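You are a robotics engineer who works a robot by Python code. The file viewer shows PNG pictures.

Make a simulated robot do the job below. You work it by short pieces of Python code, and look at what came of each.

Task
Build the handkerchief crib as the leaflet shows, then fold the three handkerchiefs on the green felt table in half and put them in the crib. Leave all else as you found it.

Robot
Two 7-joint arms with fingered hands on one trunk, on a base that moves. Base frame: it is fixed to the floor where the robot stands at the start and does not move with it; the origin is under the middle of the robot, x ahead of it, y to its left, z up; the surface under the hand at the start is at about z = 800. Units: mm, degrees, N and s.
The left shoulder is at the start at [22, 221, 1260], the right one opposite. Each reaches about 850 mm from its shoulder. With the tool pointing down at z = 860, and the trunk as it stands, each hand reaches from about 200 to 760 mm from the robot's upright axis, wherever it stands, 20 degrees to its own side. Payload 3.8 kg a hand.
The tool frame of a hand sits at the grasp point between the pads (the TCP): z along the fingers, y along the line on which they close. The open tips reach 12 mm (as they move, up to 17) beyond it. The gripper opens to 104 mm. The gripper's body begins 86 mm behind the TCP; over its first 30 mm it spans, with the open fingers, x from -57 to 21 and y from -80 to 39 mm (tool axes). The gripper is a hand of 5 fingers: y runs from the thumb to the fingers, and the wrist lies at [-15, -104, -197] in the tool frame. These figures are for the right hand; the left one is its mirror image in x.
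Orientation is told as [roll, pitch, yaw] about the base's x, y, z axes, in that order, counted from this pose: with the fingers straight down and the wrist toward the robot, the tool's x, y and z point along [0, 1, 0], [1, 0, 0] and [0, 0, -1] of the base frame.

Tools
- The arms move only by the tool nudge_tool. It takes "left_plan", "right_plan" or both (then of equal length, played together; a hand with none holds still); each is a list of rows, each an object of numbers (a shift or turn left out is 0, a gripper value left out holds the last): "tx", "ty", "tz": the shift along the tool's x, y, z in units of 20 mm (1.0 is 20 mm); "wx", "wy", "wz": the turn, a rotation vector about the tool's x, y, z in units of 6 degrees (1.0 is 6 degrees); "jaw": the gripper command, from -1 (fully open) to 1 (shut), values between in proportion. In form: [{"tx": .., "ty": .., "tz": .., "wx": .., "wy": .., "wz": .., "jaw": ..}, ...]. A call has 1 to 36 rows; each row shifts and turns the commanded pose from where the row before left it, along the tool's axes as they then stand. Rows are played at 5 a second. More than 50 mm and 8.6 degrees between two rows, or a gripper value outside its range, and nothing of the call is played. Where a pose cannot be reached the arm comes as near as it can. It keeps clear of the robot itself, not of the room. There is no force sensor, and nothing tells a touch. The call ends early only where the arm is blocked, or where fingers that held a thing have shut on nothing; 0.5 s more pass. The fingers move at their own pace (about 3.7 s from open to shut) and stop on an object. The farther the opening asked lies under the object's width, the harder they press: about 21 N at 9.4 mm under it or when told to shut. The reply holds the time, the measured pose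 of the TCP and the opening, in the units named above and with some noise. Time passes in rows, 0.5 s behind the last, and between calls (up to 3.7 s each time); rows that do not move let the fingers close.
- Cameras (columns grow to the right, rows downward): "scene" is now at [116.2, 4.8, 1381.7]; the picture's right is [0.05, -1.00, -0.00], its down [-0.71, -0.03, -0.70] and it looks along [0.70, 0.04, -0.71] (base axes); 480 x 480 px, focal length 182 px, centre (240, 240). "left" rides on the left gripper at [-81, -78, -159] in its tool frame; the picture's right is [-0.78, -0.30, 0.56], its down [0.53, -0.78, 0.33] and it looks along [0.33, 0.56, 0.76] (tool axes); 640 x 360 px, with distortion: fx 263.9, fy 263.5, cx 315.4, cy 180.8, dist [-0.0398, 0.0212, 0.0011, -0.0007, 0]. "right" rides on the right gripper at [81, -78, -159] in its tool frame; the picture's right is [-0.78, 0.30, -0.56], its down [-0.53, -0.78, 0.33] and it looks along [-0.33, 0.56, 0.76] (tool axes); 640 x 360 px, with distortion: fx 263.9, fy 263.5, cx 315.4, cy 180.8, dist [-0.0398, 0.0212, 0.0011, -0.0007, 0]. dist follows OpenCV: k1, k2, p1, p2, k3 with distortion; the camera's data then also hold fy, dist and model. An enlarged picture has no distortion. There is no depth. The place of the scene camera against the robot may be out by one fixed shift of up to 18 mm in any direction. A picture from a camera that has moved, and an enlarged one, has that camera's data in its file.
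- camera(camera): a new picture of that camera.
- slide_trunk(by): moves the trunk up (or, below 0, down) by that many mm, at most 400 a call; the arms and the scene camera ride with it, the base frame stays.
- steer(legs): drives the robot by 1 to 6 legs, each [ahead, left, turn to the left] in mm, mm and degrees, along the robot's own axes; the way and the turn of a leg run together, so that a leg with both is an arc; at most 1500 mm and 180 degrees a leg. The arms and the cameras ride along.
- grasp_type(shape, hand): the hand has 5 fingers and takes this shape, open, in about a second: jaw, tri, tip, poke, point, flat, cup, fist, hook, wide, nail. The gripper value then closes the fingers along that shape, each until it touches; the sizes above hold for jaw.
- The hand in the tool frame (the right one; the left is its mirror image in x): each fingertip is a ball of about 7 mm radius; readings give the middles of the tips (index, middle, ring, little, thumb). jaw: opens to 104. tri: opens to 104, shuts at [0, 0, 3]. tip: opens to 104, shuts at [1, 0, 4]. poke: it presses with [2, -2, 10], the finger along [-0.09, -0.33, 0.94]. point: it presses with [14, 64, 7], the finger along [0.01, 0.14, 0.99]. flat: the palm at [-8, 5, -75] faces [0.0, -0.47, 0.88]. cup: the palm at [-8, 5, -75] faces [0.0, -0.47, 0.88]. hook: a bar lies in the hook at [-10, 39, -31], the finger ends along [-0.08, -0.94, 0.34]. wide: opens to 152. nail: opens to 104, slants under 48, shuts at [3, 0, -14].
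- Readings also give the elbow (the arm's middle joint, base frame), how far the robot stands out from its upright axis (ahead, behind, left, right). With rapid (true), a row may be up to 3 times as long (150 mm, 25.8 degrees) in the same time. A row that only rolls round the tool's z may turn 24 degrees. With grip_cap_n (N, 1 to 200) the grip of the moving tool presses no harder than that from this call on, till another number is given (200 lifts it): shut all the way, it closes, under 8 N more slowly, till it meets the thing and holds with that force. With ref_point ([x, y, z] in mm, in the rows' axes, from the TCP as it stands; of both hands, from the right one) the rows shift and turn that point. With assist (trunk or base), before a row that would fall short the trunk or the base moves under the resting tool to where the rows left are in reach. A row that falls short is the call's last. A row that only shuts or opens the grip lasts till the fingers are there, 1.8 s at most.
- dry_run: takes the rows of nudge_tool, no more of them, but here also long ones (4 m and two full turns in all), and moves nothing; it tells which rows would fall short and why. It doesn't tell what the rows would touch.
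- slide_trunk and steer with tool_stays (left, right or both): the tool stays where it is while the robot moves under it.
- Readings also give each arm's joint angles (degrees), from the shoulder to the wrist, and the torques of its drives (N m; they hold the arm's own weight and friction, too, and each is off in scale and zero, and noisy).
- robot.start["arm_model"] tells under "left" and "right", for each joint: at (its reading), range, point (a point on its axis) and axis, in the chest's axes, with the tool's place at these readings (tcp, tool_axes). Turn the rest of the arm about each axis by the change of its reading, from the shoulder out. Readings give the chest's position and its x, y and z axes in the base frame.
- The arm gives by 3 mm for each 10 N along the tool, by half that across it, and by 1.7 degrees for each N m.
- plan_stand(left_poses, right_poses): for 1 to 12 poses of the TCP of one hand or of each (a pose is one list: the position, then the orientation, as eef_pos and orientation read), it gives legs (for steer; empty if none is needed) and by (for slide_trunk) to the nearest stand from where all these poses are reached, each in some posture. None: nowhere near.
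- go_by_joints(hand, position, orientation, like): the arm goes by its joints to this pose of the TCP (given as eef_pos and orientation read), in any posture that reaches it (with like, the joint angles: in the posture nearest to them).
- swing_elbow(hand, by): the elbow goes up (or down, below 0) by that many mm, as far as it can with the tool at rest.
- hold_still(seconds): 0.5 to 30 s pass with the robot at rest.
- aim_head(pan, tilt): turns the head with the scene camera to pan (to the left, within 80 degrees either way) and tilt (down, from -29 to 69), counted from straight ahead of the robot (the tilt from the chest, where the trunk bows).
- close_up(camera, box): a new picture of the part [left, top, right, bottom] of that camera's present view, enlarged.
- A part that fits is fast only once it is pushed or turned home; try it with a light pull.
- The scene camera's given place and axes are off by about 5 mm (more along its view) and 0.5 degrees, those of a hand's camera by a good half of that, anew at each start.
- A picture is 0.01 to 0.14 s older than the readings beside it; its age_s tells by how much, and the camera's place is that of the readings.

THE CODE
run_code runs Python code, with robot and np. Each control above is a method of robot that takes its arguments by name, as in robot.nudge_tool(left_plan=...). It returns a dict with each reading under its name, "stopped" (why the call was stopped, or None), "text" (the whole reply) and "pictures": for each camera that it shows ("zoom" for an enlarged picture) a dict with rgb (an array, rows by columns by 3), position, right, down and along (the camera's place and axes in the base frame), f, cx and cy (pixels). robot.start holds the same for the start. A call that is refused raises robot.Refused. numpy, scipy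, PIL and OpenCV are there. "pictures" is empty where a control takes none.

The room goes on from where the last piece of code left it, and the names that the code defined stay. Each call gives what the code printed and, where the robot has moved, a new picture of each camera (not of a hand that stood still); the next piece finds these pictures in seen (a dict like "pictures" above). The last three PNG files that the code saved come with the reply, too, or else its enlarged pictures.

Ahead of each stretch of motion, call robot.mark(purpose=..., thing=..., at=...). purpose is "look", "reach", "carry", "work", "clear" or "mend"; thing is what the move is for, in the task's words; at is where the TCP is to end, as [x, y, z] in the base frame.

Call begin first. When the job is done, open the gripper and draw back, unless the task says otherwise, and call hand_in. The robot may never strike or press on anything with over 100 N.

Request:
begin()

```text
The code runs in /workdir/runs/start0.
time: 0.0
left_eef_pos: [467.1, 158.4, 1050.3]
left_orientation: [-0.5, 0.1, -0.3]
left_gripper_width: 103.7
left_shape: jaw
left_fingertips: [[-5.7, 58.3, 2.9], [11.9, 60.0, 4.0], [27.2, 59.4, -0.3], [43.4, 56.5, -19.4], [0.0, -59.0, 2.1]]
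left_joint angles: [37.7, 39.1, -31.5, 124.2, 32.2, -97.8, 44.3]
left_joint torques: [12.51, 1.97, 4.87, 3.66, -0.54, 0.8, -0.17]
left_elbow: [179.1, 393.0, 1082.1]
right_eef_pos: [451.9, -203.9, 1068.3]
right_orientation: [-0.4, 0.2, 0.1]
right_gripper_width: 103.7
right_shape: jaw
right_fingertips: [[5.6, 57.1, 2.8], [-10.8, 59.3, 3.9], [-28.1, 59.0, -0.5], [-42.9, 56.9, -19.0], [-0.2, -58.9, 2.0]]
right_joint angles: [45.9, 58.3, -38.2, 128.2, 47.2, -89.3, 51.1]
right_joint torques: [9.91, 4.59, 9.27, 1.83, -0.69, 0.42, -0.09]
right_elbow: [154.9, -459.7, 1153.9]
trunk travel left (down, up): [-333.0, 124.0]
robot x, y, heading: [2.9, 5.5, -0.2]
stands out: [550.0, 320.0, 470.0, 540.0]
chest position: [-17.7, 0.0, 1262.1]
chest axes: [[0.9991, 0.0, -0.042], [0.0, 1.0, 0.0], [0.042, 0.0, 0.9991]]
head pan, tilt: [2.8, 42.9]
at 0 s; pictures: scene, right, left
```

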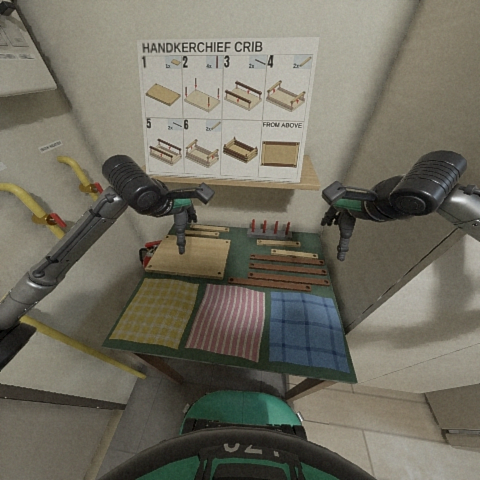

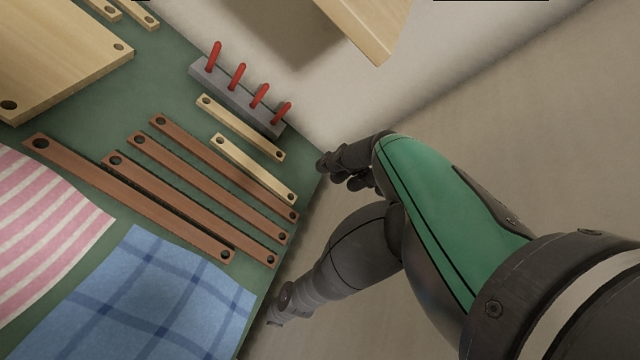

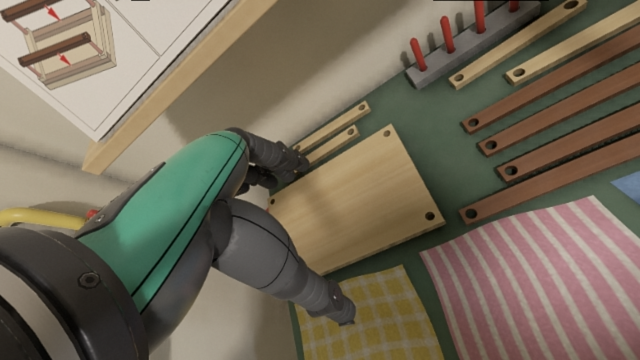

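```python
from PIL import Image
import cv2, json
def save(p,name,scale=1):
    im=Image.fromarray(p['rgb'] if isinstance(p,dict) else p)
    if scale!=1: im=im.resize((int(im.width*scale),int(im.height*scale)),Image.LANCZOS)
    im.save(name)
r=robot.close_up(camera='scene',box=[130,30,330,190]); print(r['text']); z1=r['pictures']['zoom']; print(z1['rgb'].shape,{k:v for k,v in z1.items() if k!='rgb'})
save(z1,'leaf.png')
r=robot.close_up(camera='scene',box=[130,200,340,310]); z2=r['pictures']['zoom']; save(z2,'parts.png')
print(z2['rgb'].shape)
print(robot.start.keys()); print(robot.start['arm_model'])
```

```text
2.40 times; it has an f, cx and cy of its own
(480, 480, 3) {'position': array([ 116.2,    4.8, 1381.7]), 'right': array([ 0.0491, -0.9988, -0.0021]), 'down': array([-0.7095, -0.0334, -0.7039]), 'along': array([ 0.703 ,  0.036 , -0.7103]), 'f': 436.8, 'cx': 264.0, 'cy': 552.0, 'age_s': 0.02}
(480, 480, 3)
dict_keys(['stopped', 'text', 'time', 'left_eef_pos', 'left_orientation', 'left_gripper_width', 'left_shape', 'left_fingertips', 'left_joint angles', 'left_joint torques', 'left_elbow', 'right_eef_pos', 'right_orientation', 'right_gripper_width', 'right_shape', 'right_fingertips', 'right_joint angles', 'right_joint torques', 'right_elbow', 'trunk travel left (down, up)', 'robot x, y, heading', 'stands out', 'chest position', 'chest axes', 'head pan, tilt', 'pictures', 'arm_model'])
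{'left': {'at': [37.69, 39.05, -31.51, 124.15, 32.25, -97.81, 44.28], 'range': [[-66.0, 170.0], [-23.0, 147.0], [-147.0, 147.0], [2.0, 144.0], [-164.0, 164.0], [-115.0, 115.0], [-172.0, 172.0]], 'point': [[39.8, 152.1, 0.2], [39.8, 221.1, 0.2], [81.4, 276.3, -53.6], [204.4, 393.1, -171.4], [278.6, 329.4, -123.3], [380.8, 175.6, 1.8], [415.7, 175.1, -40.7]], 'axis': [[0.0, -1.0, 0.0], [0.7912, 0.0, 0.6116], [-0.4749, -0.6301, 0.6144], [-0.0849, -0.6621, -0.7446], [-0.4582, 0.6896, -0.5609], [-0.5439, -0.7166, -0.4366], [-0.6342, 0.0103, 0.7731]], 'slides': [False, False, False, False, False, False, False], 'tcp': [493.2, 158.3, -190.8], 'tool_axes': [[0.0058, 0.9999, -0.0086], [0.9991, -0.0054, 0.0413], [0.0412, -0.0089, -0.9991]]}, 'right': {'at': [45.92, 58.34, -38.22, 128.18, 47.23, -89.26, 51.11], 'range': [[-66.0, 170.0], [-23.0, 147.0], [-147.0, 147.0], [2.0, 144.0], [-164.0, 164.0], [-115.0, 115.0], [-172.0, 172.0]], 'point': [[39.8, -152.1, 0.3], [39.8, -221.1, 0.3], [72.8, -295.7, -31.7], [177.2, -460.1, -100.5], [254.7, -391.9, -65.3], [364.9, -217.6, 19.7], [399.7, -217.9, -22.9]], 'axis': [[0.0, -1.0, 0.0], [-0.6956, 0.0, -0.7185], [0.3771, -0.8512, -0.365], [-0.0501, -0.4123, 0.9097], [0.4939, 0.7814, 0.3814], [0.6032, -0.6238, 0.497], [0.6326, -0.0052, -0.7744]], 'slides': [False, False, False, False, False, False, False], 'tcp': [477.0, -204.0, -173.4], 'tool_axes': [[-0.0007, 1.0, -0.0073], [0.9992, 0.001, 0.0391], [0.0391, -0.0073, -0.9992]]}}
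at 0 s; pictures: leaf.png, parts.png
```

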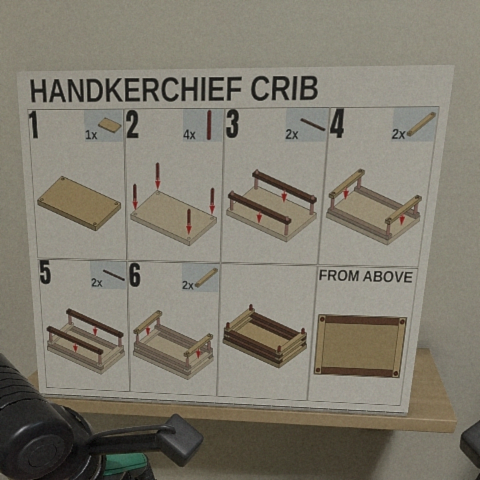

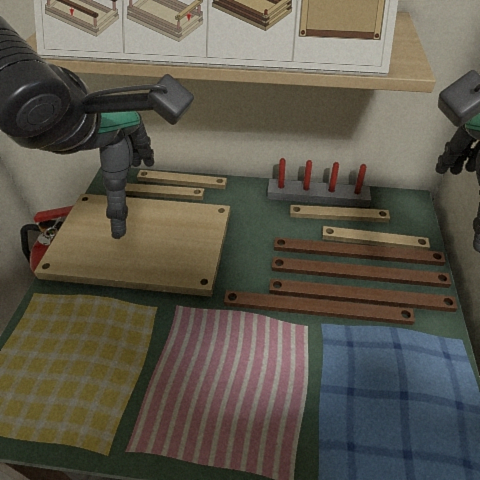

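```python
def zoom(cam,box,name=None,scale=1):
    r=robot.close_up(camera=cam,box=box); z=r['pictures']['zoom']
    if name: save(z,name,scale)
    return z
a=zoom('scene',[138,50,228,140]); b=zoom('scene',[220,50,310,140]); c=zoom('scene',[138,105,228,195]); d=zoom('scene',[220,105,310,195])
save(np.hstack([a['rgb'],b['rgb']]),'l1.png',1.5); save(np.hstack([c['rgb'],d['rgb']]),'l2.png',1.5)
save(robot.start['pictures']['scene'],'sc.png',2.5)
```

```text
at 0 s; pictures: l1.png, l2.png, sc.png
```

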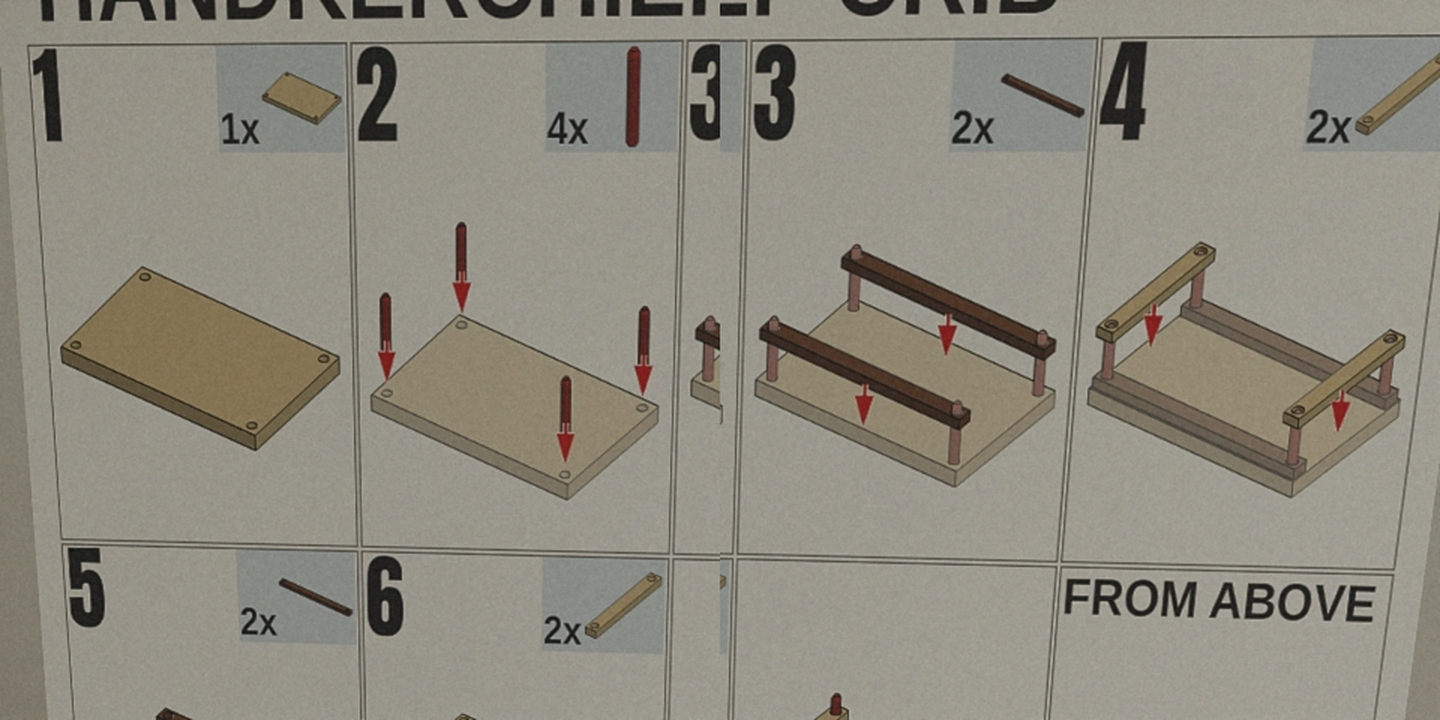

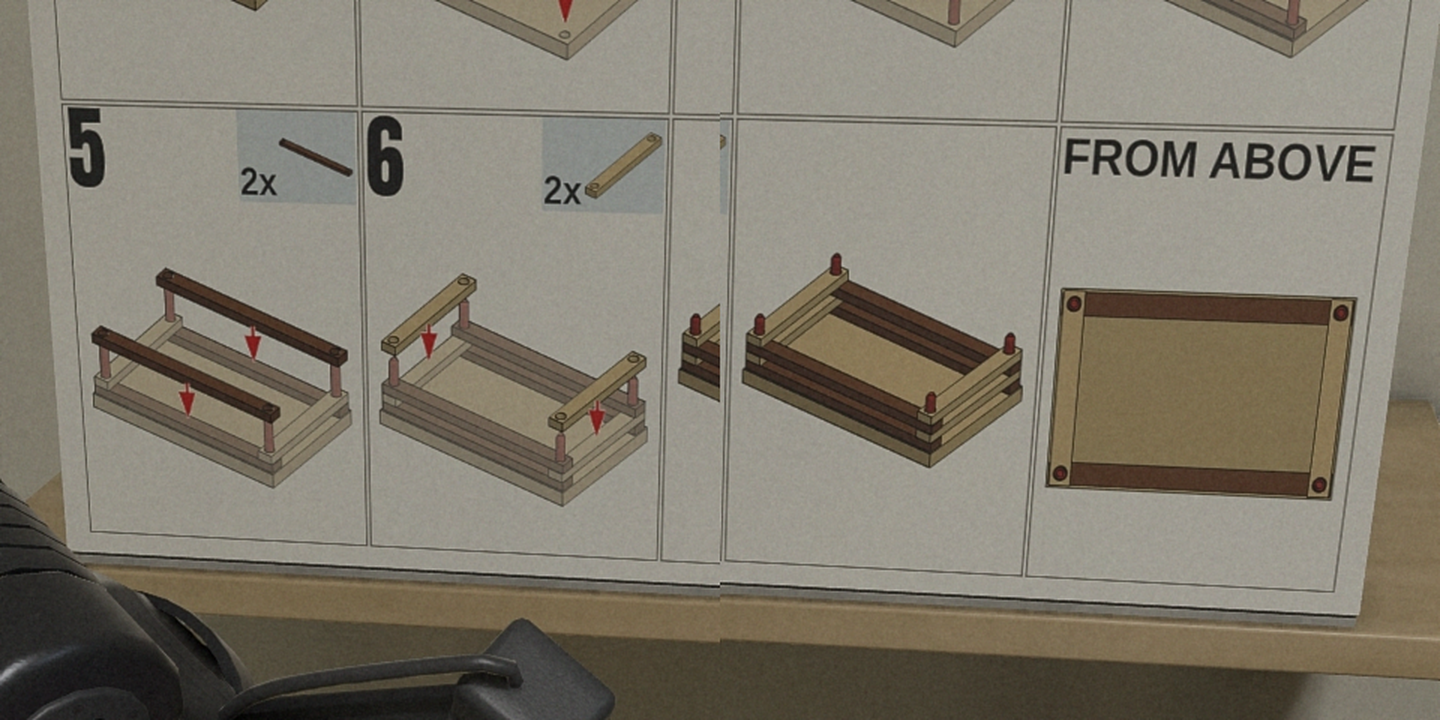

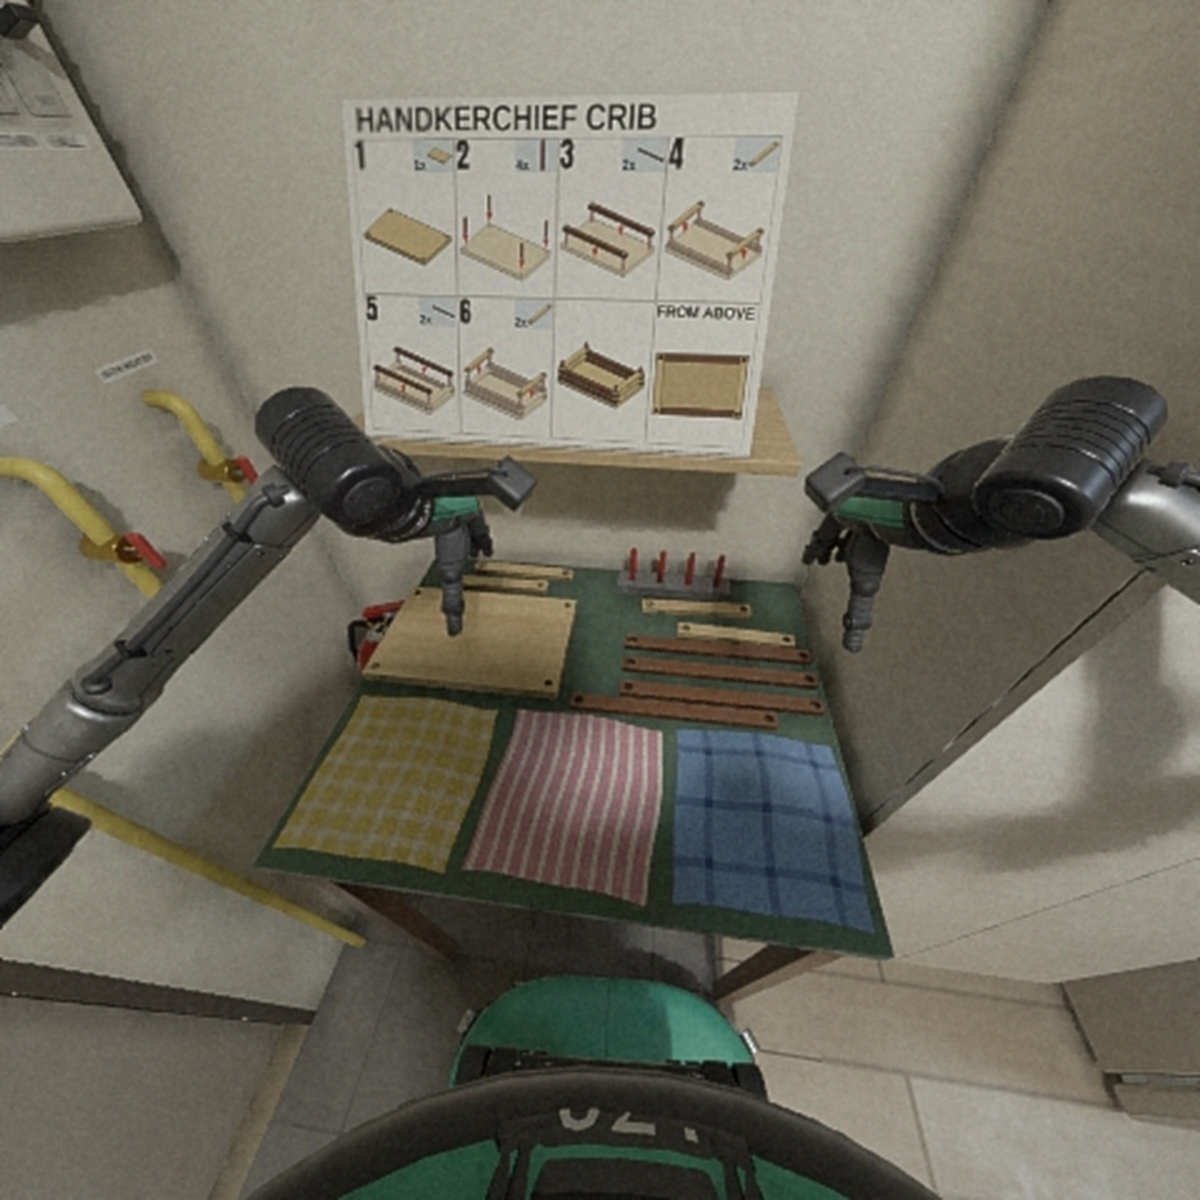

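```python
from scipy.spatial.transform import Rotation as Rot
np.set_printoptions(precision=1,suppress=True,linewidth=160)
print({k:v for k,v in robot.start['pictures']['right'].items() if k!='rgb'})
def proj(p,X):
    X=np.asarray(X,float); d=X-np.array(p['position'])
    x=d@np.array(p['right']); y=d@np.array(p['down']); z=d@np.array(p['along'])
    x=x/z; y=y/z
    if p.get('dist') is not None:
        k1,k2,p1,p2,k3=p['dist']; r2=x*x+y*y; s=1+k1*r2+k2*r2*r2+k3*r2**3
        x,y=x*s+2*p1*x*y+p2*(r2+2*x*x), y*s+p1*(r2+2*y*y)+2*p2*x*y
    return np.stack([p['cx']+p['f']*x,p['cy']+p.get('fy',p['f'])*y],-1)
def ray(p,u,v):
    fy=p.get('fy',p['f'])
    if p.get('dist') is not None:
        K=np.array([[p['f'],0,p['cx']],[0,fy,p['cy']],[0,0,1]])
        x,y=cv2.undistortPoints(np.array([[[u,v]]],float),K,np.array(p['dist'],float))[0,0]
    else: x=(u-p['cx'])/p['f']; y=(v-p['cy'])/fy
    d=x*np.array(p['right'])+y*np.array(p['down'])+np.array(p['along'])
    return np.array(p['position'],float),d/np.linalg.norm(d)
def onz(p,u,v,z):
    o,d=ray(p,u,v); return o+d*(z-o[2])/d[2]
def tri(*rs):
    A=np.zeros((3,3)); b=np.zeros(3)
    for o,d in rs:
        M=np.eye(3)-np.outer(d,d); A+=M; b+=M@o
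    X=np.linalg.solve(A,b)
    return X,np.array([np.linalg.norm(np.cross(X-o,d)) for o,d in rs])
def ortho(ps,z,xr,yr,s=2):
    if isinstance(ps,dict): ps=[ps]
    xs=xr[1]-(np.arange(int((xr[1]-xr[0])*s))+.5)/s; ys=yr[1]-(np.arange(int((yr[1]-yr[0])*s))+.5)/s
    X=np.stack(list(np.meshgrid(xs,ys,indexing='ij'))+[np.full((len(xs),len(ys)),float(z))],-1)
    out=np.zeros(X.shape,np.uint8)
    for p in ps:
        uv=proj(p,X).astype(np.float32); h,w=p['rgb'].shape[:2]
        m=(uv[...,0]>0)&(uv[...,0]<w-1)&(uv[...,1]>0)&(uv[...,1]<h-1)&((X-np.array(p['position']))@np.array(p['along'])>0)
        im=cv2.remap(p['rgb'],uv[...,0]-0.5*0,uv[...,1]-0.5*0,cv2.INTER_CUBIC)
        out[m]=im[m]
    return out
def grid(im,xr,yr,s,step=50):
    im=im.copy()
    for x in range(int(np.ceil(xr[0]/step))*step,int(xr[1])+1,step):
        v=int((xr[1]-x)*s); o=im.copy(); cv2.line(o,(0,v),(im.shape[1],v),(0,255,255),1); im=cv2.addWeighted(o,.35,im,.65,0); cv2.putText(im,str(x),(2,v-2),0,.45,(255,255,255),1)
    for y in range(int(np.ceil(yr[0]/step))*step,int(yr[1])+1,step):
        u=int((yr[1]-y)*s); o=im.copy(); cv2.line(o,(u,0),(u,im.shape[0]),(0,255,255),1); im=cv2.addWeighted(o,.35,im,.65,0); cv2.putText(im,str(y),(u+2,12),0,.45,(255,255,255),1)
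    return im
S0=[zoom('scene',[x,y,x+80,y+80]) for x in (90,160,230,290) for y in (205,270,320)]
xr=(260,880);yr=(-330,420)
save(grid(ortho(S0,800,xr,yr,2),xr,yr,2),'o.png')
zs1=zoom('scene',[140,205,240,305],'a.png',2); zs2=zoom('scene',[235,205,335,305],'b.png',2)
```

```text
{'position': array([ 375.9, -122.2, 1226.3]), 'right': array([ 0.3, -0.8,  0.6]), 'down': array([-0.8, -0.5, -0.3]), 'along': array([ 0.6, -0.3, -0.8]), 'f': 263.9, 'cx': 315.4, 'cy': 180.8, 'fy': 263.5, 'dist': array([-0.,  0.,  0., -0.,  0.]), 'model': 'radial', 'age_s': 0.039}
at 0 s; pictures: o.png, a.png, b.png
```

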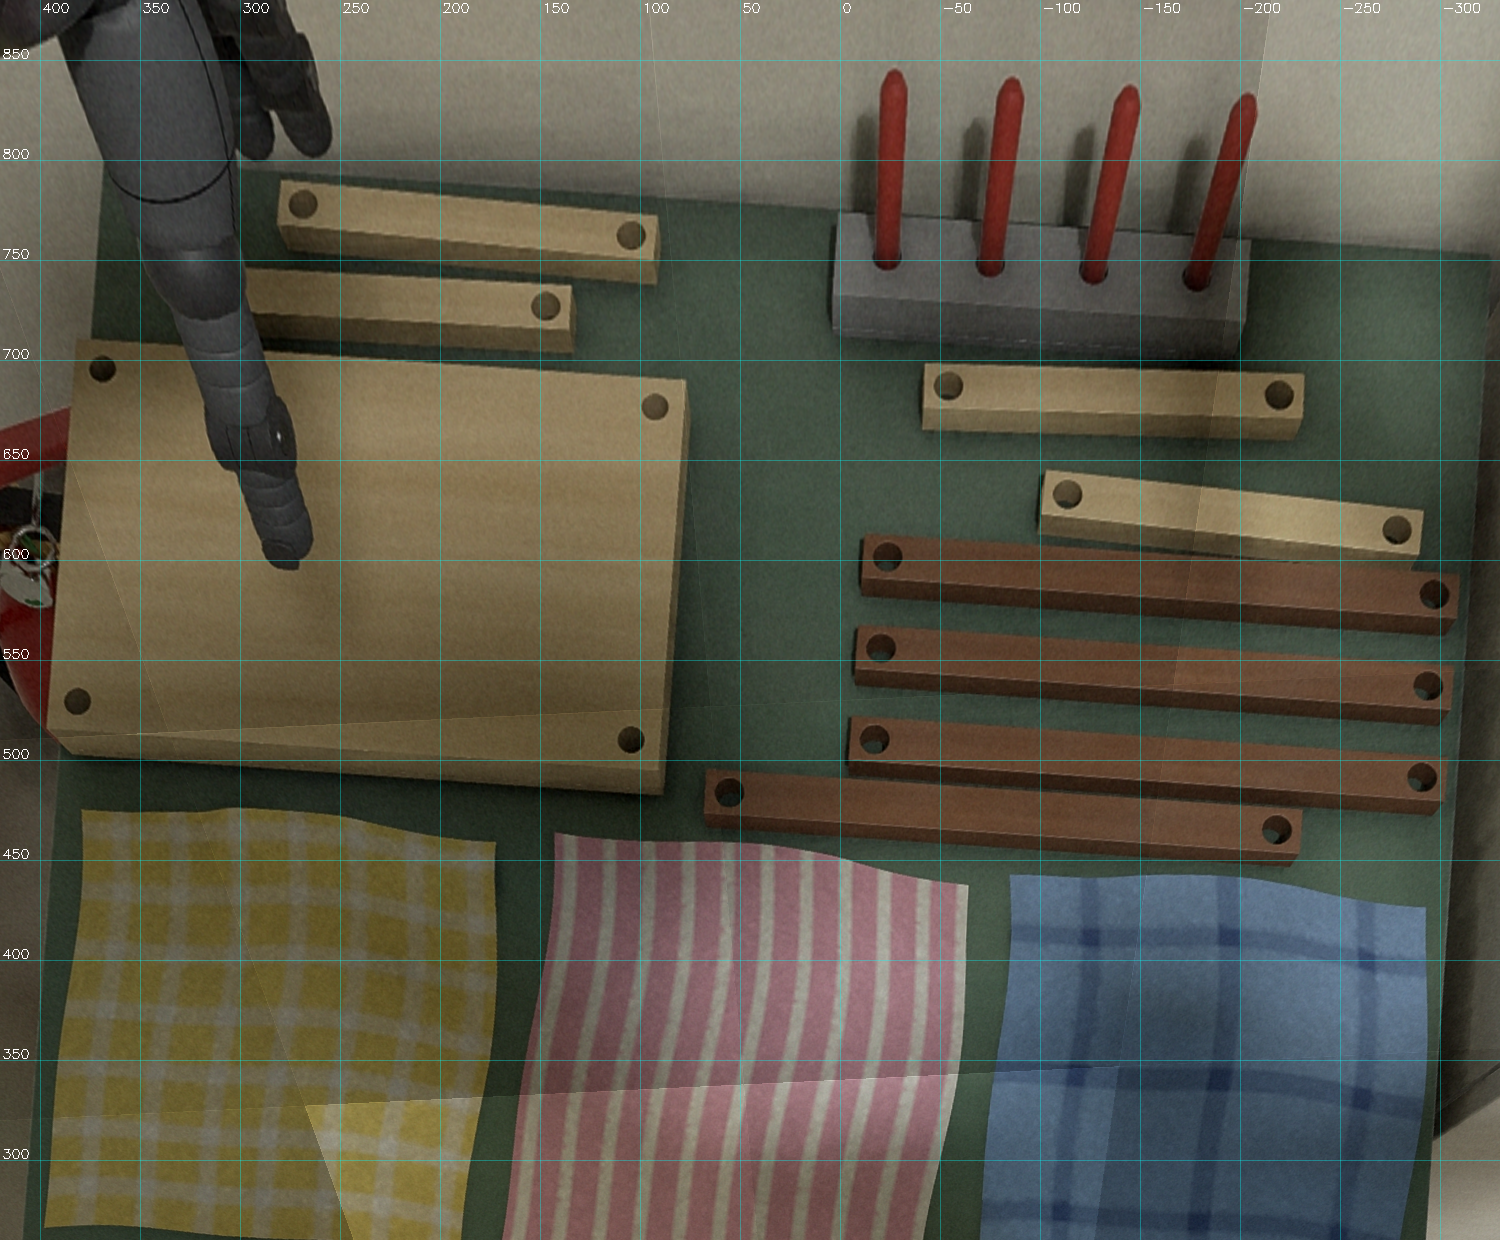

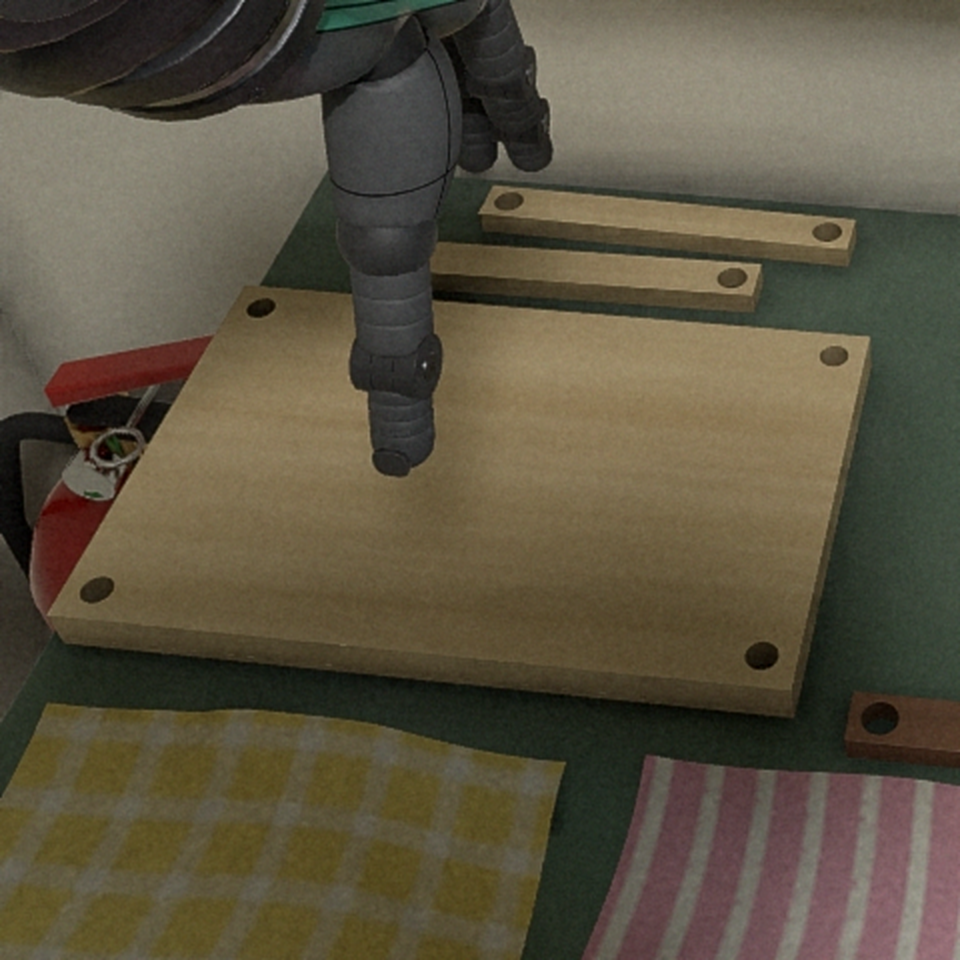

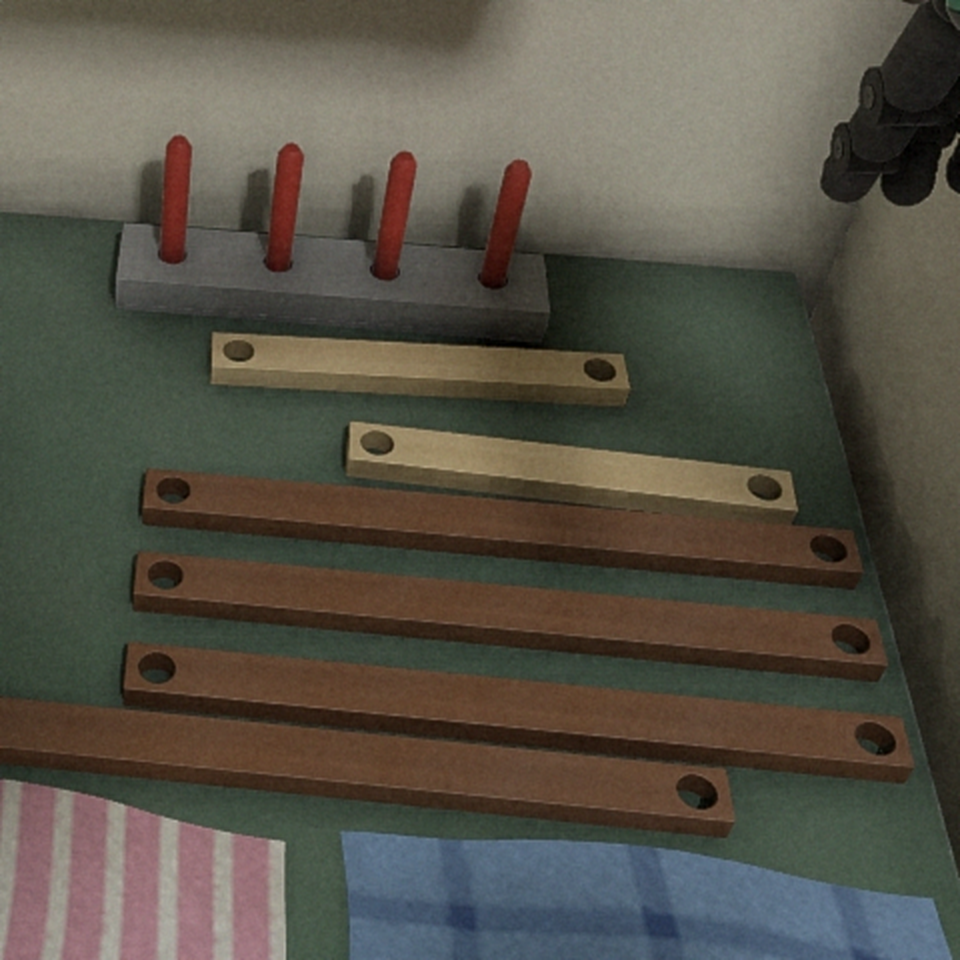

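```python
def ortho(ps,z,xr,yr,s=2):
    if isinstance(ps,dict): ps=[ps]
    xs=xr[1]-(np.arange(int((xr[1]-xr[0])*s))+.5)/s; ys=yr[1]-(np.arange(int((yr[1]-yr[0])*s))+.5)/s
    X=np.stack(list(np.meshgrid(xs,ys,indexing='ij'))+[np.full((len(xs),len(ys)),float(z))],-1)
    out=np.zeros(X.shape,np.uint8)
    for p in ps:
        uv=proj(p,X).astype(np.float32); h,w=p['rgb'].shape[:2]
        m=(uv[...,0]>1)&(uv[...,0]<w-1)&(uv[...,1]>1)&(uv[...,1]<h-1)&((X-np.array(p['position']))@np.array(p['along'])>0)
        im=cv2.remap(p['rgb'],uv[...,0]-0.5,uv[...,1]-0.5,cv2.INTER_CUBIC)
        out[m]=im[m]
    return out
R0=[zoom('right',[x,y,x+160,y+90]) for x in (0,150) for y in (0,65,130,195)]
L0=[zoom('left',[x,y,x+160,y+90]) for x in (240,360,480) for y in (0,80,160)]
print({k:v for k,v in R0[0].items() if k!='rgb'},R0[0]['rgb'].shape)
xr=(400,830);yr=(-330,420)
save(grid(ortho(R0,812,xr,yr,2),xr,yr,2),'a.png')
save(grid(ortho(L0,812,xr,yr,2),xr,yr,2),'b.png')
zoom('right',[170,20,330,160],'c.png',2);
```

```text
{'position': array([ 375.9, -122.2, 1226.3]), 'right': array([ 0.3, -0.8,  0.6]), 'down': array([-0.8, -0.5, -0.3]), 'along': array([ 0.6, -0.3, -0.8]), 'f': 1020.2, 'cx': 1239.2, 'cy': 714.8, 'age_s': 0.039} (358, 640, 3)
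at 0 s; pictures: a.png, b.png, c.png
```

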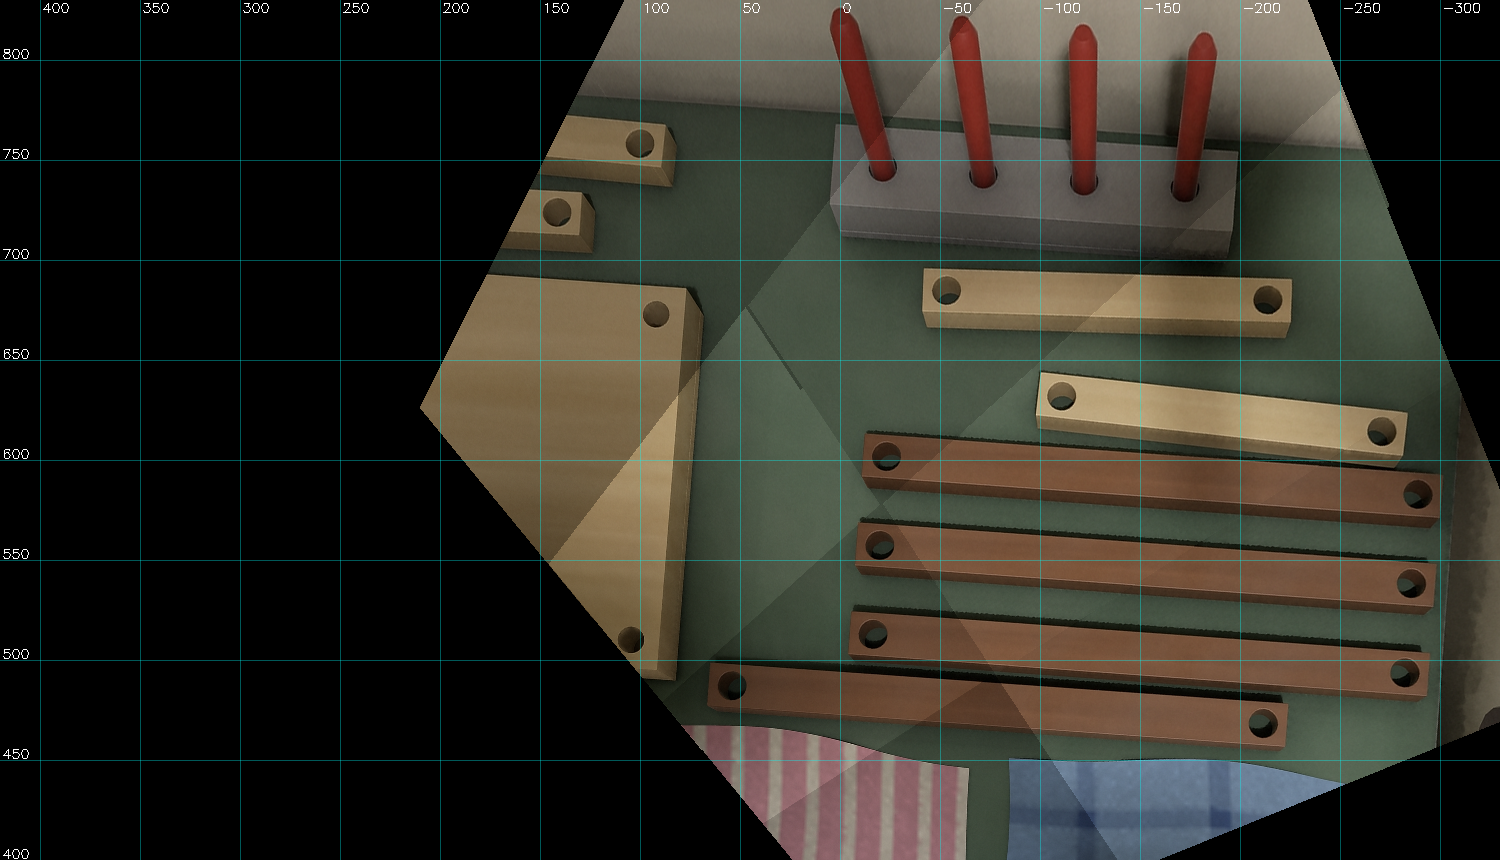

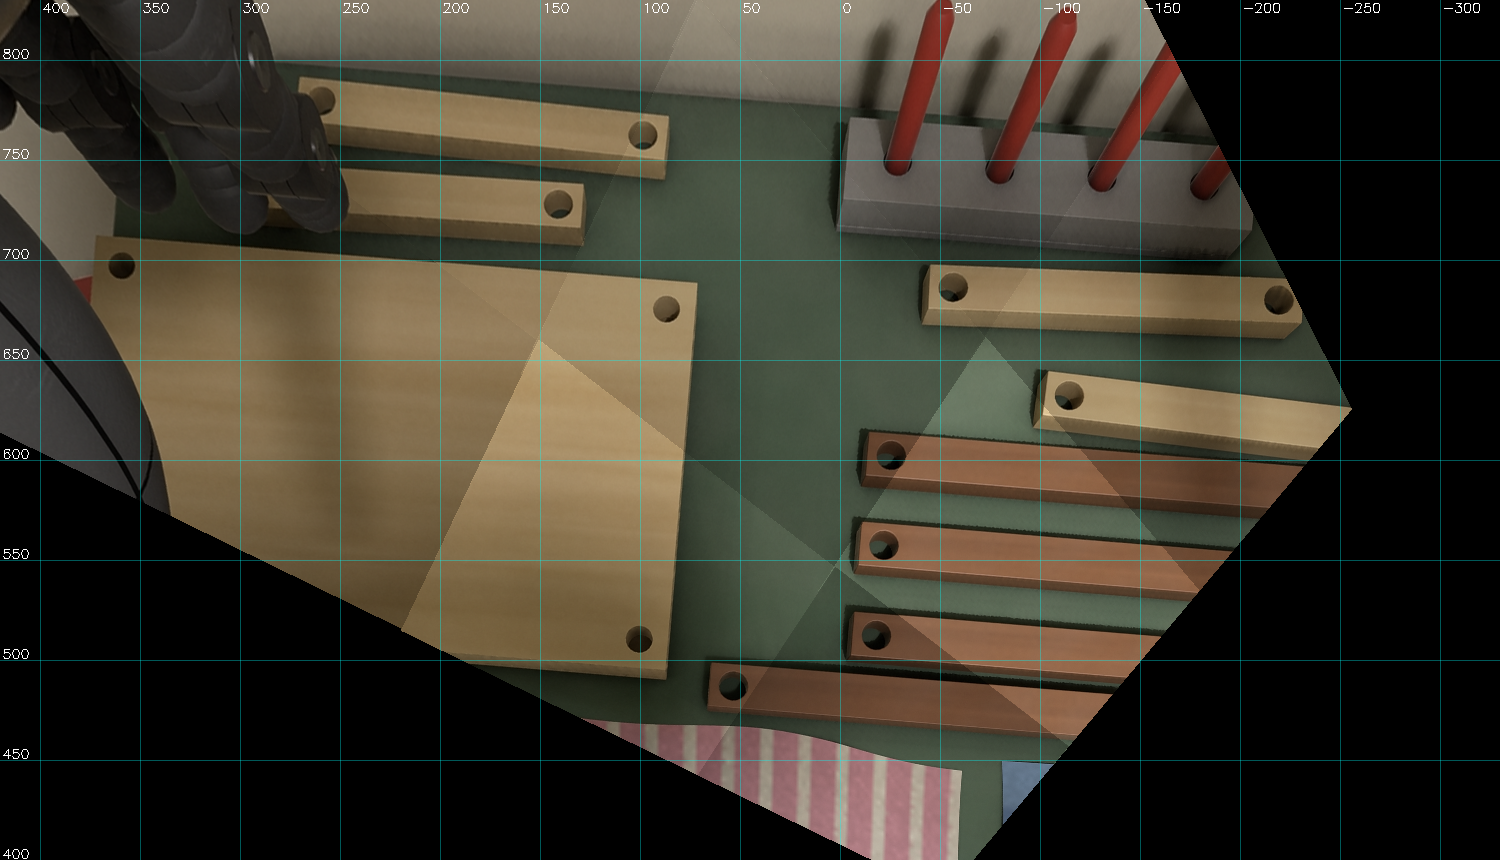

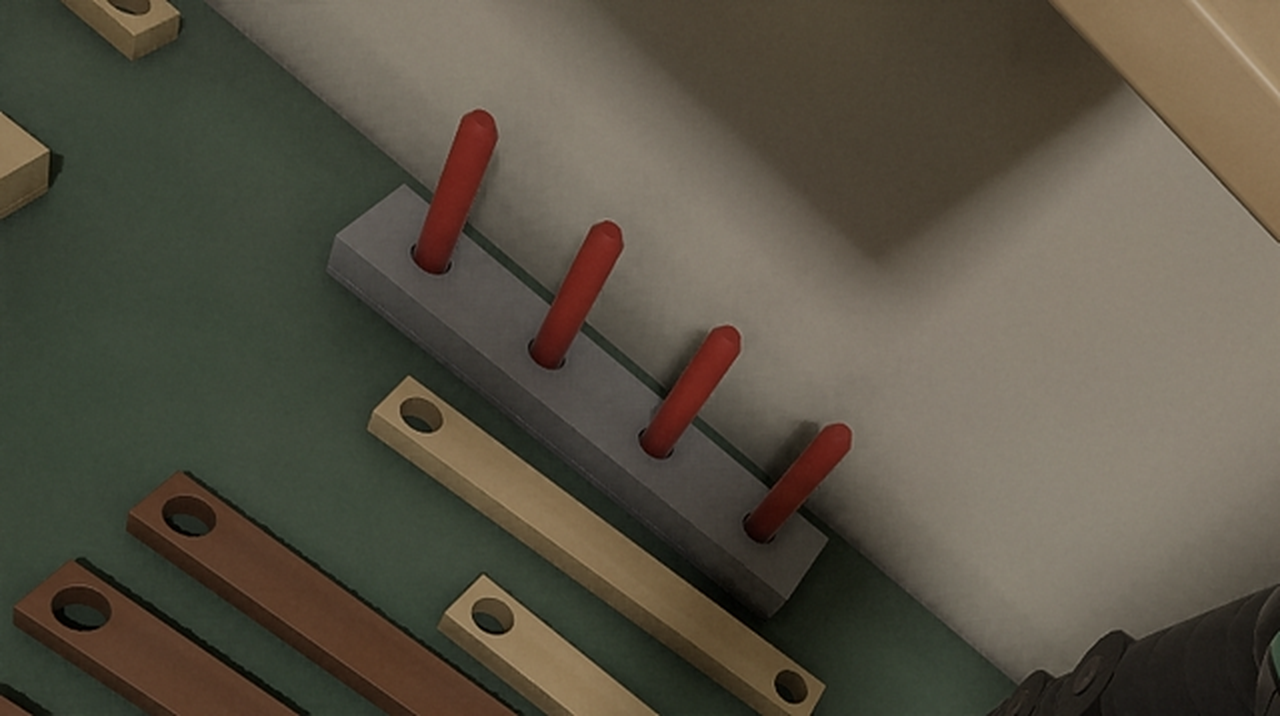

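```python
from scipy.optimize import least_squares
from scipy.ndimage import map_coordinates, gaussian_filter
def cur(cam):
    return robot.camera(camera=cam)['pictures'][cam]
def zoomat(cam,X,base=None,mag=6):
    p=base if base is not None else cur(cam)
    u,v=proj(p,X); h,w=p['rgb'].shape[:2]
    bw,bh=w/mag,h/mag
    if not(0<u<w and 0<v<h): return None
    l=np.clip(u-bw/2,0,w-bw); t=np.clip(v-bh/2,0,h-bh)
    return zoom(cam,[float(l),float(t),float(l+bw),float(t+bh)])
def sample(p,X,sig=0.8):
    uv=proj(p,X); g=gaussian_filter(p['rgb'].astype(float),(sig,sig,0))
    return np.stack([map_coordinates(g[...,c],[uv[...,1]-.5,uv[...,0]-.5],order=1,mode='nearest') for c in range(3)],-1)
def fithole(p,X0,r0=7,search=5,draw=True):
    X0=np.array(X0,float); s=10; H=16+search
    xr=(X0[0]-H,X0[0]+H); yr=(X0[1]-H,X0[1]+H)
    im=ortho(p,X0[2],xr,yr,s); g=gaussian_filter(im.astype(float).sum(-1),2.0)
    gy,gx=np.gradient(g); n=g.shape[0]; c0=(n-1)/2
    th=np.linspace(0,2*np.pi,72,endpoint=False); cs,sn=np.cos(th),np.sin(th)
    def score(cx,cy,r):
        a=cx[...,None]+r*cs; b=cy[...,None]+r*sn
        v=map_coordinates(gx,[b,a],order=1)*cs+map_coordinates(gy,[b,a],order=1)*sn
        return (np.sqrt(np.abs(v))*np.where(v>0,1,.3)).mean(-1)
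    CX,CY=np.meshgrid(c0+np.arange(-search*s,search*s+1,3.),c0+np.arange(-search*s,search*s+1,3.))
    best=(-1,)
    for r in np.arange(r0-.9,r0+.91,.3)*s:
        sc=score(CX,CY,r); i=np.unravel_index(sc.argmax(),sc.shape)
        if sc[i]>best[0]: best=(sc[i],CX[i],CY[i],r)
    _,cx,cy,r=best
    for it in range(2):
        rs=r+np.arange(-7,7.1,.25); a=cx+rs[None]*cs[:,None]; b=cy+rs[None]*sn[:,None]
        v=map_coordinates(gx,[b,a],order=1)*cs[:,None]+map_coordinates(gy,[b,a],order=1)*sn[:,None]
        k=v.argmax(1); w=np.sqrt(np.clip(v.max(1),0,None)); w=np.clip(w/np.median(w),0,1)*((k>0)&(k<len(rs)-1))
        px=cx+rs[k]*cs; py=cy+rs[k]*sn
        q=least_squares(lambda q:w*(np.hypot(px-q[0],py-q[1])-q[2]),[cx,cy,r],loss='cauchy',f_scale=1.2).x
        cx,cy,r=q
    X=np.array([xr[1]-(cy+.5)/s,yr[1]-(cx+.5)/s,X0[2]])
    if draw:
        im=np.clip(im.astype(float)*1.4,0,255).astype(np.uint8); im=np.ascontiguousarray(im)
        for t in th[::3]: cv2.circle(im,(int(cx+r*np.cos(t)),int(cy+r*np.sin(t))),2,(0,255,255),-1)
    return X,r/s,cv2.resize(im,(180,180),interpolation=cv2.INTER_AREA)
def sheet(ims,name,cols=8):
    h=max(i.shape[0] for i in ims); w=max(i.shape[1] for i in ims)
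    rows=(len(ims)+cols-1)//cols; out=np.zeros((rows*h,min(cols,len(ims))*w,3),np.uint8)
    for k,i in enumerate(ims): out[k//cols*h:k//cols*h+i.shape[0],k%cols*w:k%cols*w+i.shape[1]]=i
    save(out,name)
H0={'BFL':(357,692,821),'x':None}
H0={'Bfl':(693,357,820),'Bfr':(671,89,820),'Bnl':(529,369,820),'Bnr':(508,102,820),
'L1a':(487,54,814),'L1b':(468,-211,814),'L2a':(513,-17,814),'L2b':(493,-281,814),'L3a':(557,-21,814),'L3b':(538,-285,814),'L4a':(601,-24,814),'L4b':(582,-288,814),
'S1a':(631,-112,814),'S1b':(613,-270,814),'S2a':(684,-54,814),'S2b':(679,-213,814),'S3b':(724,141,814),'S4a':(778,259,814),'S4b':(759,99,814)}
obs0={}
for cam in ('scene','right','left'):
    base=cur(cam); ims=[]
    for k,X in H0.items():
        z=zoomat(cam,X,base)
        if z is None: continue
        X=np.array(X,float)
        if cam=='scene': X=X+[-9,3,0]
        Xf,r,im=fithole(z,X,6.4 if k[0]=='B' else 7.1,search=8)
        cv2.putText(im,k,(2,14),0,.5,(255,255,255),1); ims.append(im)
        obs0[cam,k]=(z,Xf,r); print(cam,k,Xf,round(r,2))
    sheet(ims,cam+'.png')
```

```text
scene Bfl [675.1 355.6 820. ] 6.39
scene Bfr [656.8  89.  820. ] 6.45
scene Bnl [514.6 367.8 820. ] 6.48
scene Bnr [496.2 100.7 820. ] 6.46
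scene L1a [474.5  53.6 814. ] 7.16
scene L1b [ 456.3 -213.2  814. ] 7.16
scene L2a [500.3 -17.1 814. ] 7.14
scene L2b [ 481.8 -284.1  814. ] 7.14
scene L3a [544.9 -20.3 814. ] 7.14
scene L3b [ 526.4 -287.2  814. ] 7.11
scene L4a [589.3 -23.5 814. ] 7.15
scene L4b [ 571.  -290.1  814. ] 7.06
scene S1a [ 619.9 -111.3  814. ] 7.09
scene S1b [ 602.5 -272.   814. ] 7.08
scene S2a [672.7 -53.2 814. ] 7.08
scene S2b [ 668.2 -214.6  814. ] 7.07
scene S3b [711.6 143.1 814. ] 7.02
scene S4a [761.2 261.5 814. ] 7.04
scene S4b [746.  101.5 814. ] 7.03
right Bfr [667.1  87.8 820. ] 6.47
right Bnr [507.5 100.2 820. ] 6.5
right L1a [486.6  53.1 814. ] 7.12
right L1b [ 467.8 -211.2  814. ] 7.21
right L2a [512.1 -17.1 814. ] 7.15
right L2b [ 492.9 -281.7  814. ] 7.22
right L3a [556.3 -20.4 814. ] 7.14
right L3b [ 537.4 -284.9  814. ] 7.19
right L4a [600.6 -23.8 814. ] 7.13
right L4b [ 581.8 -288.1  814. ] 7.15
right S1a [ 630.7 -110.9  814. ] 7.13
right S1b [ 613.1 -270.2  814. ] 7.15
right S2a [683.3 -53.6 814. ] 7.11
right S2b [ 678.6 -213.5  814. ] 7.16
right S3b [722.1 140.1 814. ] 7.08
right S4b [756.3  98.9 814. ] 7.07
left Bfl [690.9 353.5 820. ] 6.51
left Bfr [669.7  86.6 820. ] 6.56
left Bnl [527.6 361.7 820. ] 5.68
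left Bnr [507.9  99.9 820. ] 6.56
left L1a [486.5  53.4 814. ] 7.21
left L2a [511.7 -17.8 814. ] 7.24
left L3a [556.4 -21.5 814. ] 7.23
left L4a [601.2 -25.1 814. ] 7.21
left S1a [ 630.8 -113.6  814. ] 7.21
left S2a [684.8 -56.  814. ] 7.2
left S2b [ 678.4 -217.9  814. ] 7.24
left S3b [726.  140.6 814. ] 7.18
left S4a [777.4 258.4 814. ] 7.09
left S4b [760.5  98.4 814. ] 7.17
at 0 s; pictures: scene.png, right.png, left.png
```

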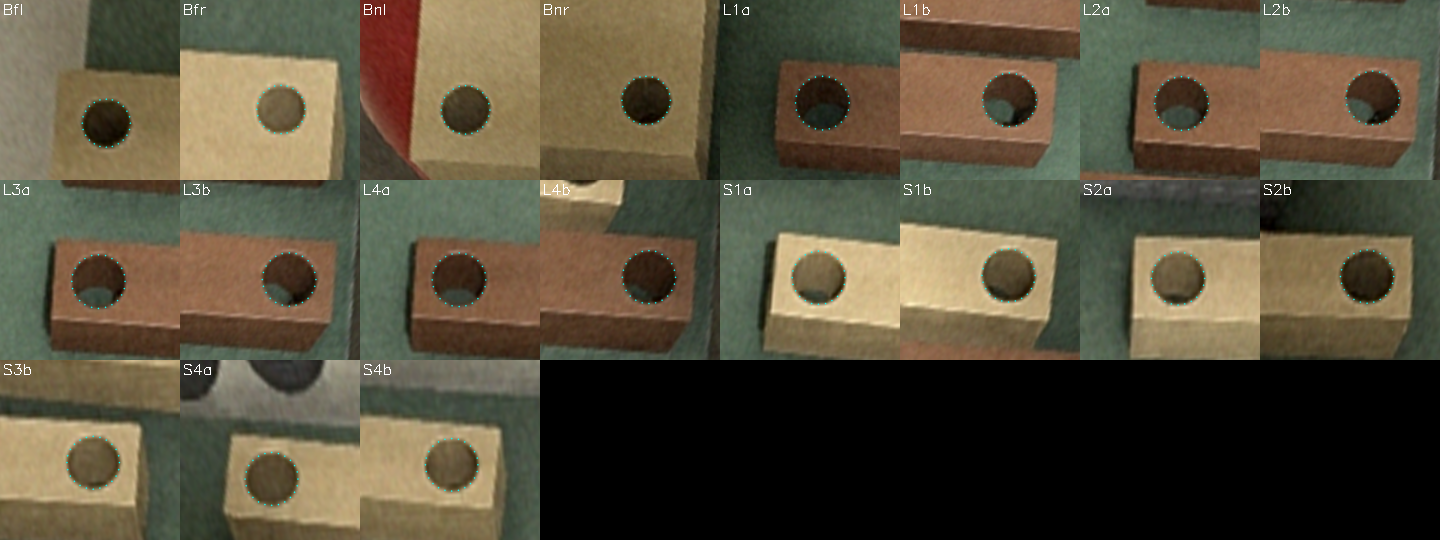

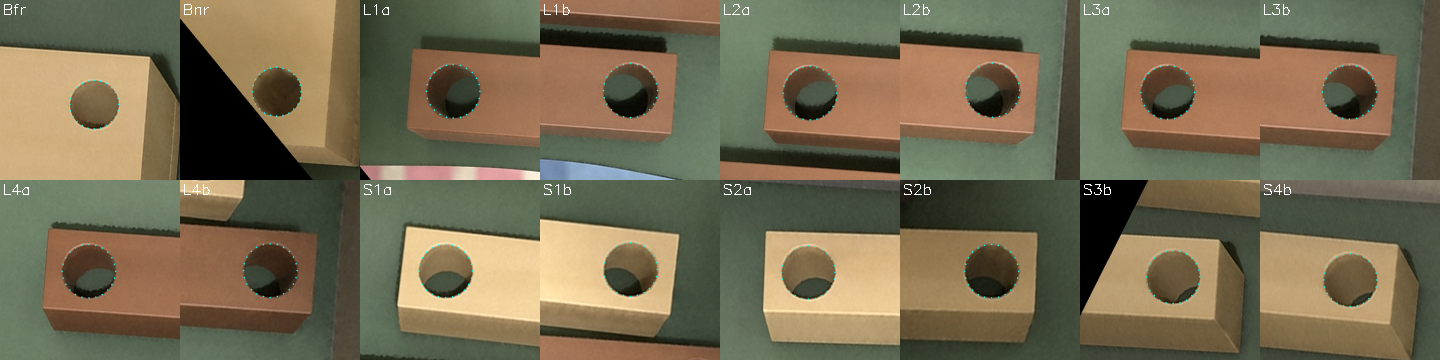

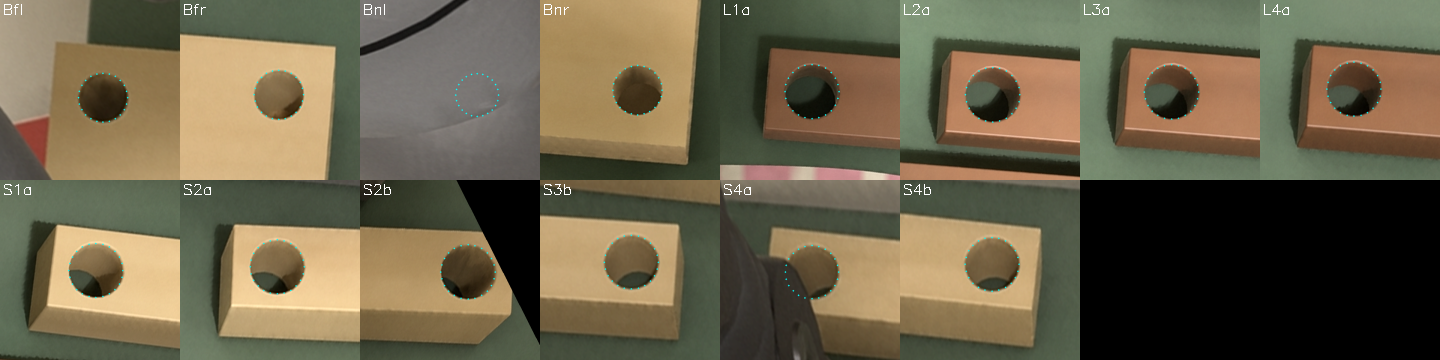

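```python
del obs0['left','Bnl']; del obs0['left','S4a']
def corr(p,e):
    # e: shift(3) in base, rotvec deg(3) in base
    q=dict(p); Rm=Rot.from_rotvec(np.radians(e[3:])).as_matrix()
    q['position']=np.array(p['position'])+e[:3]
    for k in('right','down','along'): q[k]=Rm@np.array(p[k])
    return q
keys=list(H0); cams=['scene','right','left']
UV={k:proj(v[0],v[1]) for k,v in obs0.items()}
def unpack(x):
    E={c:x[6*i:6*i+6] for i,c in enumerate(cams)}; zb,zl,zs=x[18:21]
    P={k:np.array([x[21+2*i],x[22+2*i],{'B':zb,'L':zl,'S':zs}[k[0]]]) for i,k in enumerate(keys)}
    return E,P
def res(x):
    E,P=unpack(x); out=[]
    for (c,k),(z,Xf,r) in obs0.items():
        q=corr(z,E[c]); d=np.linalg.norm(P[k]-q['position'])
        out+=list((proj(q,P[k])-UV[c,k])*d/z['f']/0.15)
    out+=list(E['scene']/[11,11,11,.4,.4,.4])
    for c in cams[1:]: out+=list(E[c]/[2.7,2.7,2.7,.3,.3,.3])
    return np.array(out)
x0=np.r_[np.zeros(18),820,814,814,np.array([H0[k][:2] for k in keys]).ravel()]
s=least_squares(res,x0); E0,P0=unpack(s.x)
np.set_printoptions(precision=2)
print(E0); print(np.sqrt((s.fun[:-18]**2).mean())*.15)
for k in P0: print(k,P0[k])
d=lambda a,b:np.linalg.norm(P0[a]-P0[b])
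print(d('Bfl','Bfr'),d('Bnl','Bnr'),d('Bfl','Bnl'),d('Bfr','Bnr'),[d(f'L{i}a',f'L{i}b') for i in(1,2,3,4)],[d(f'S{i}a',f'S{i}b') for i in(1,2,4)])
pz={c:zoomat(c,[732,-95,850],mag=4 if c!='scene' else 6) for c in cams}
for c in cams: save(pz[c],c+'.png',2)
```

```text
{'scene': array([10.45,  3.29, -4.34,  0.1 , -0.4 , -0.31]), 'right': array([-1.84, -0.72,  1.47,  0.33, -0.28, -0.09]), 'left': array([ 1.21,  0.52, -1.21,  0.18, -0.06,  0.35])}
0.025853751777984435
Bfl [689.17 355.51 822.2 ]
Bfr [668.98  89.96 822.2 ]
Bnl [528.63 367.86 822.2 ]
Bnr [508.41 102.23 822.2 ]
L1a [487.95  55.87 814.  ]
L1b [ 468.15 -209.95  814.  ]
L2a [513.44 -14.9  814.  ]
L2b [ 493.16 -280.67  814.  ]
L3a [558.04 -18.31 814.  ]
L3b [ 537.83 -284.07  814.  ]
L4a [602.7  -21.71 814.  ]
L4b [ 582.5  -287.42  814.  ]
S1a [ 632.59 -109.57  814.1 ]
S1b [ 614.05 -269.56  814.1 ]
S2a [686.1  -51.89 814.1 ]
S2b [ 680.4  -212.87  814.1 ]
S3b [726.61 144.2  814.1 ]
S4a [777.53 262.51 814.1 ]
S4b [761.08 102.38 814.1 ]
266.31156639700026 266.4070244847831 161.021087864925 161.0388030407655 [np.float64(266.5556361611678), np.float64(266.542545599122), np.float64(266.5281437306551), np.float64(266.4731547129735)] [np.float64(161.06372947637743), np.float64(161.0808844502735), np.float64(160.97959868972484)]
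at 0 s; pictures: scene.png, right.png, left.png
```

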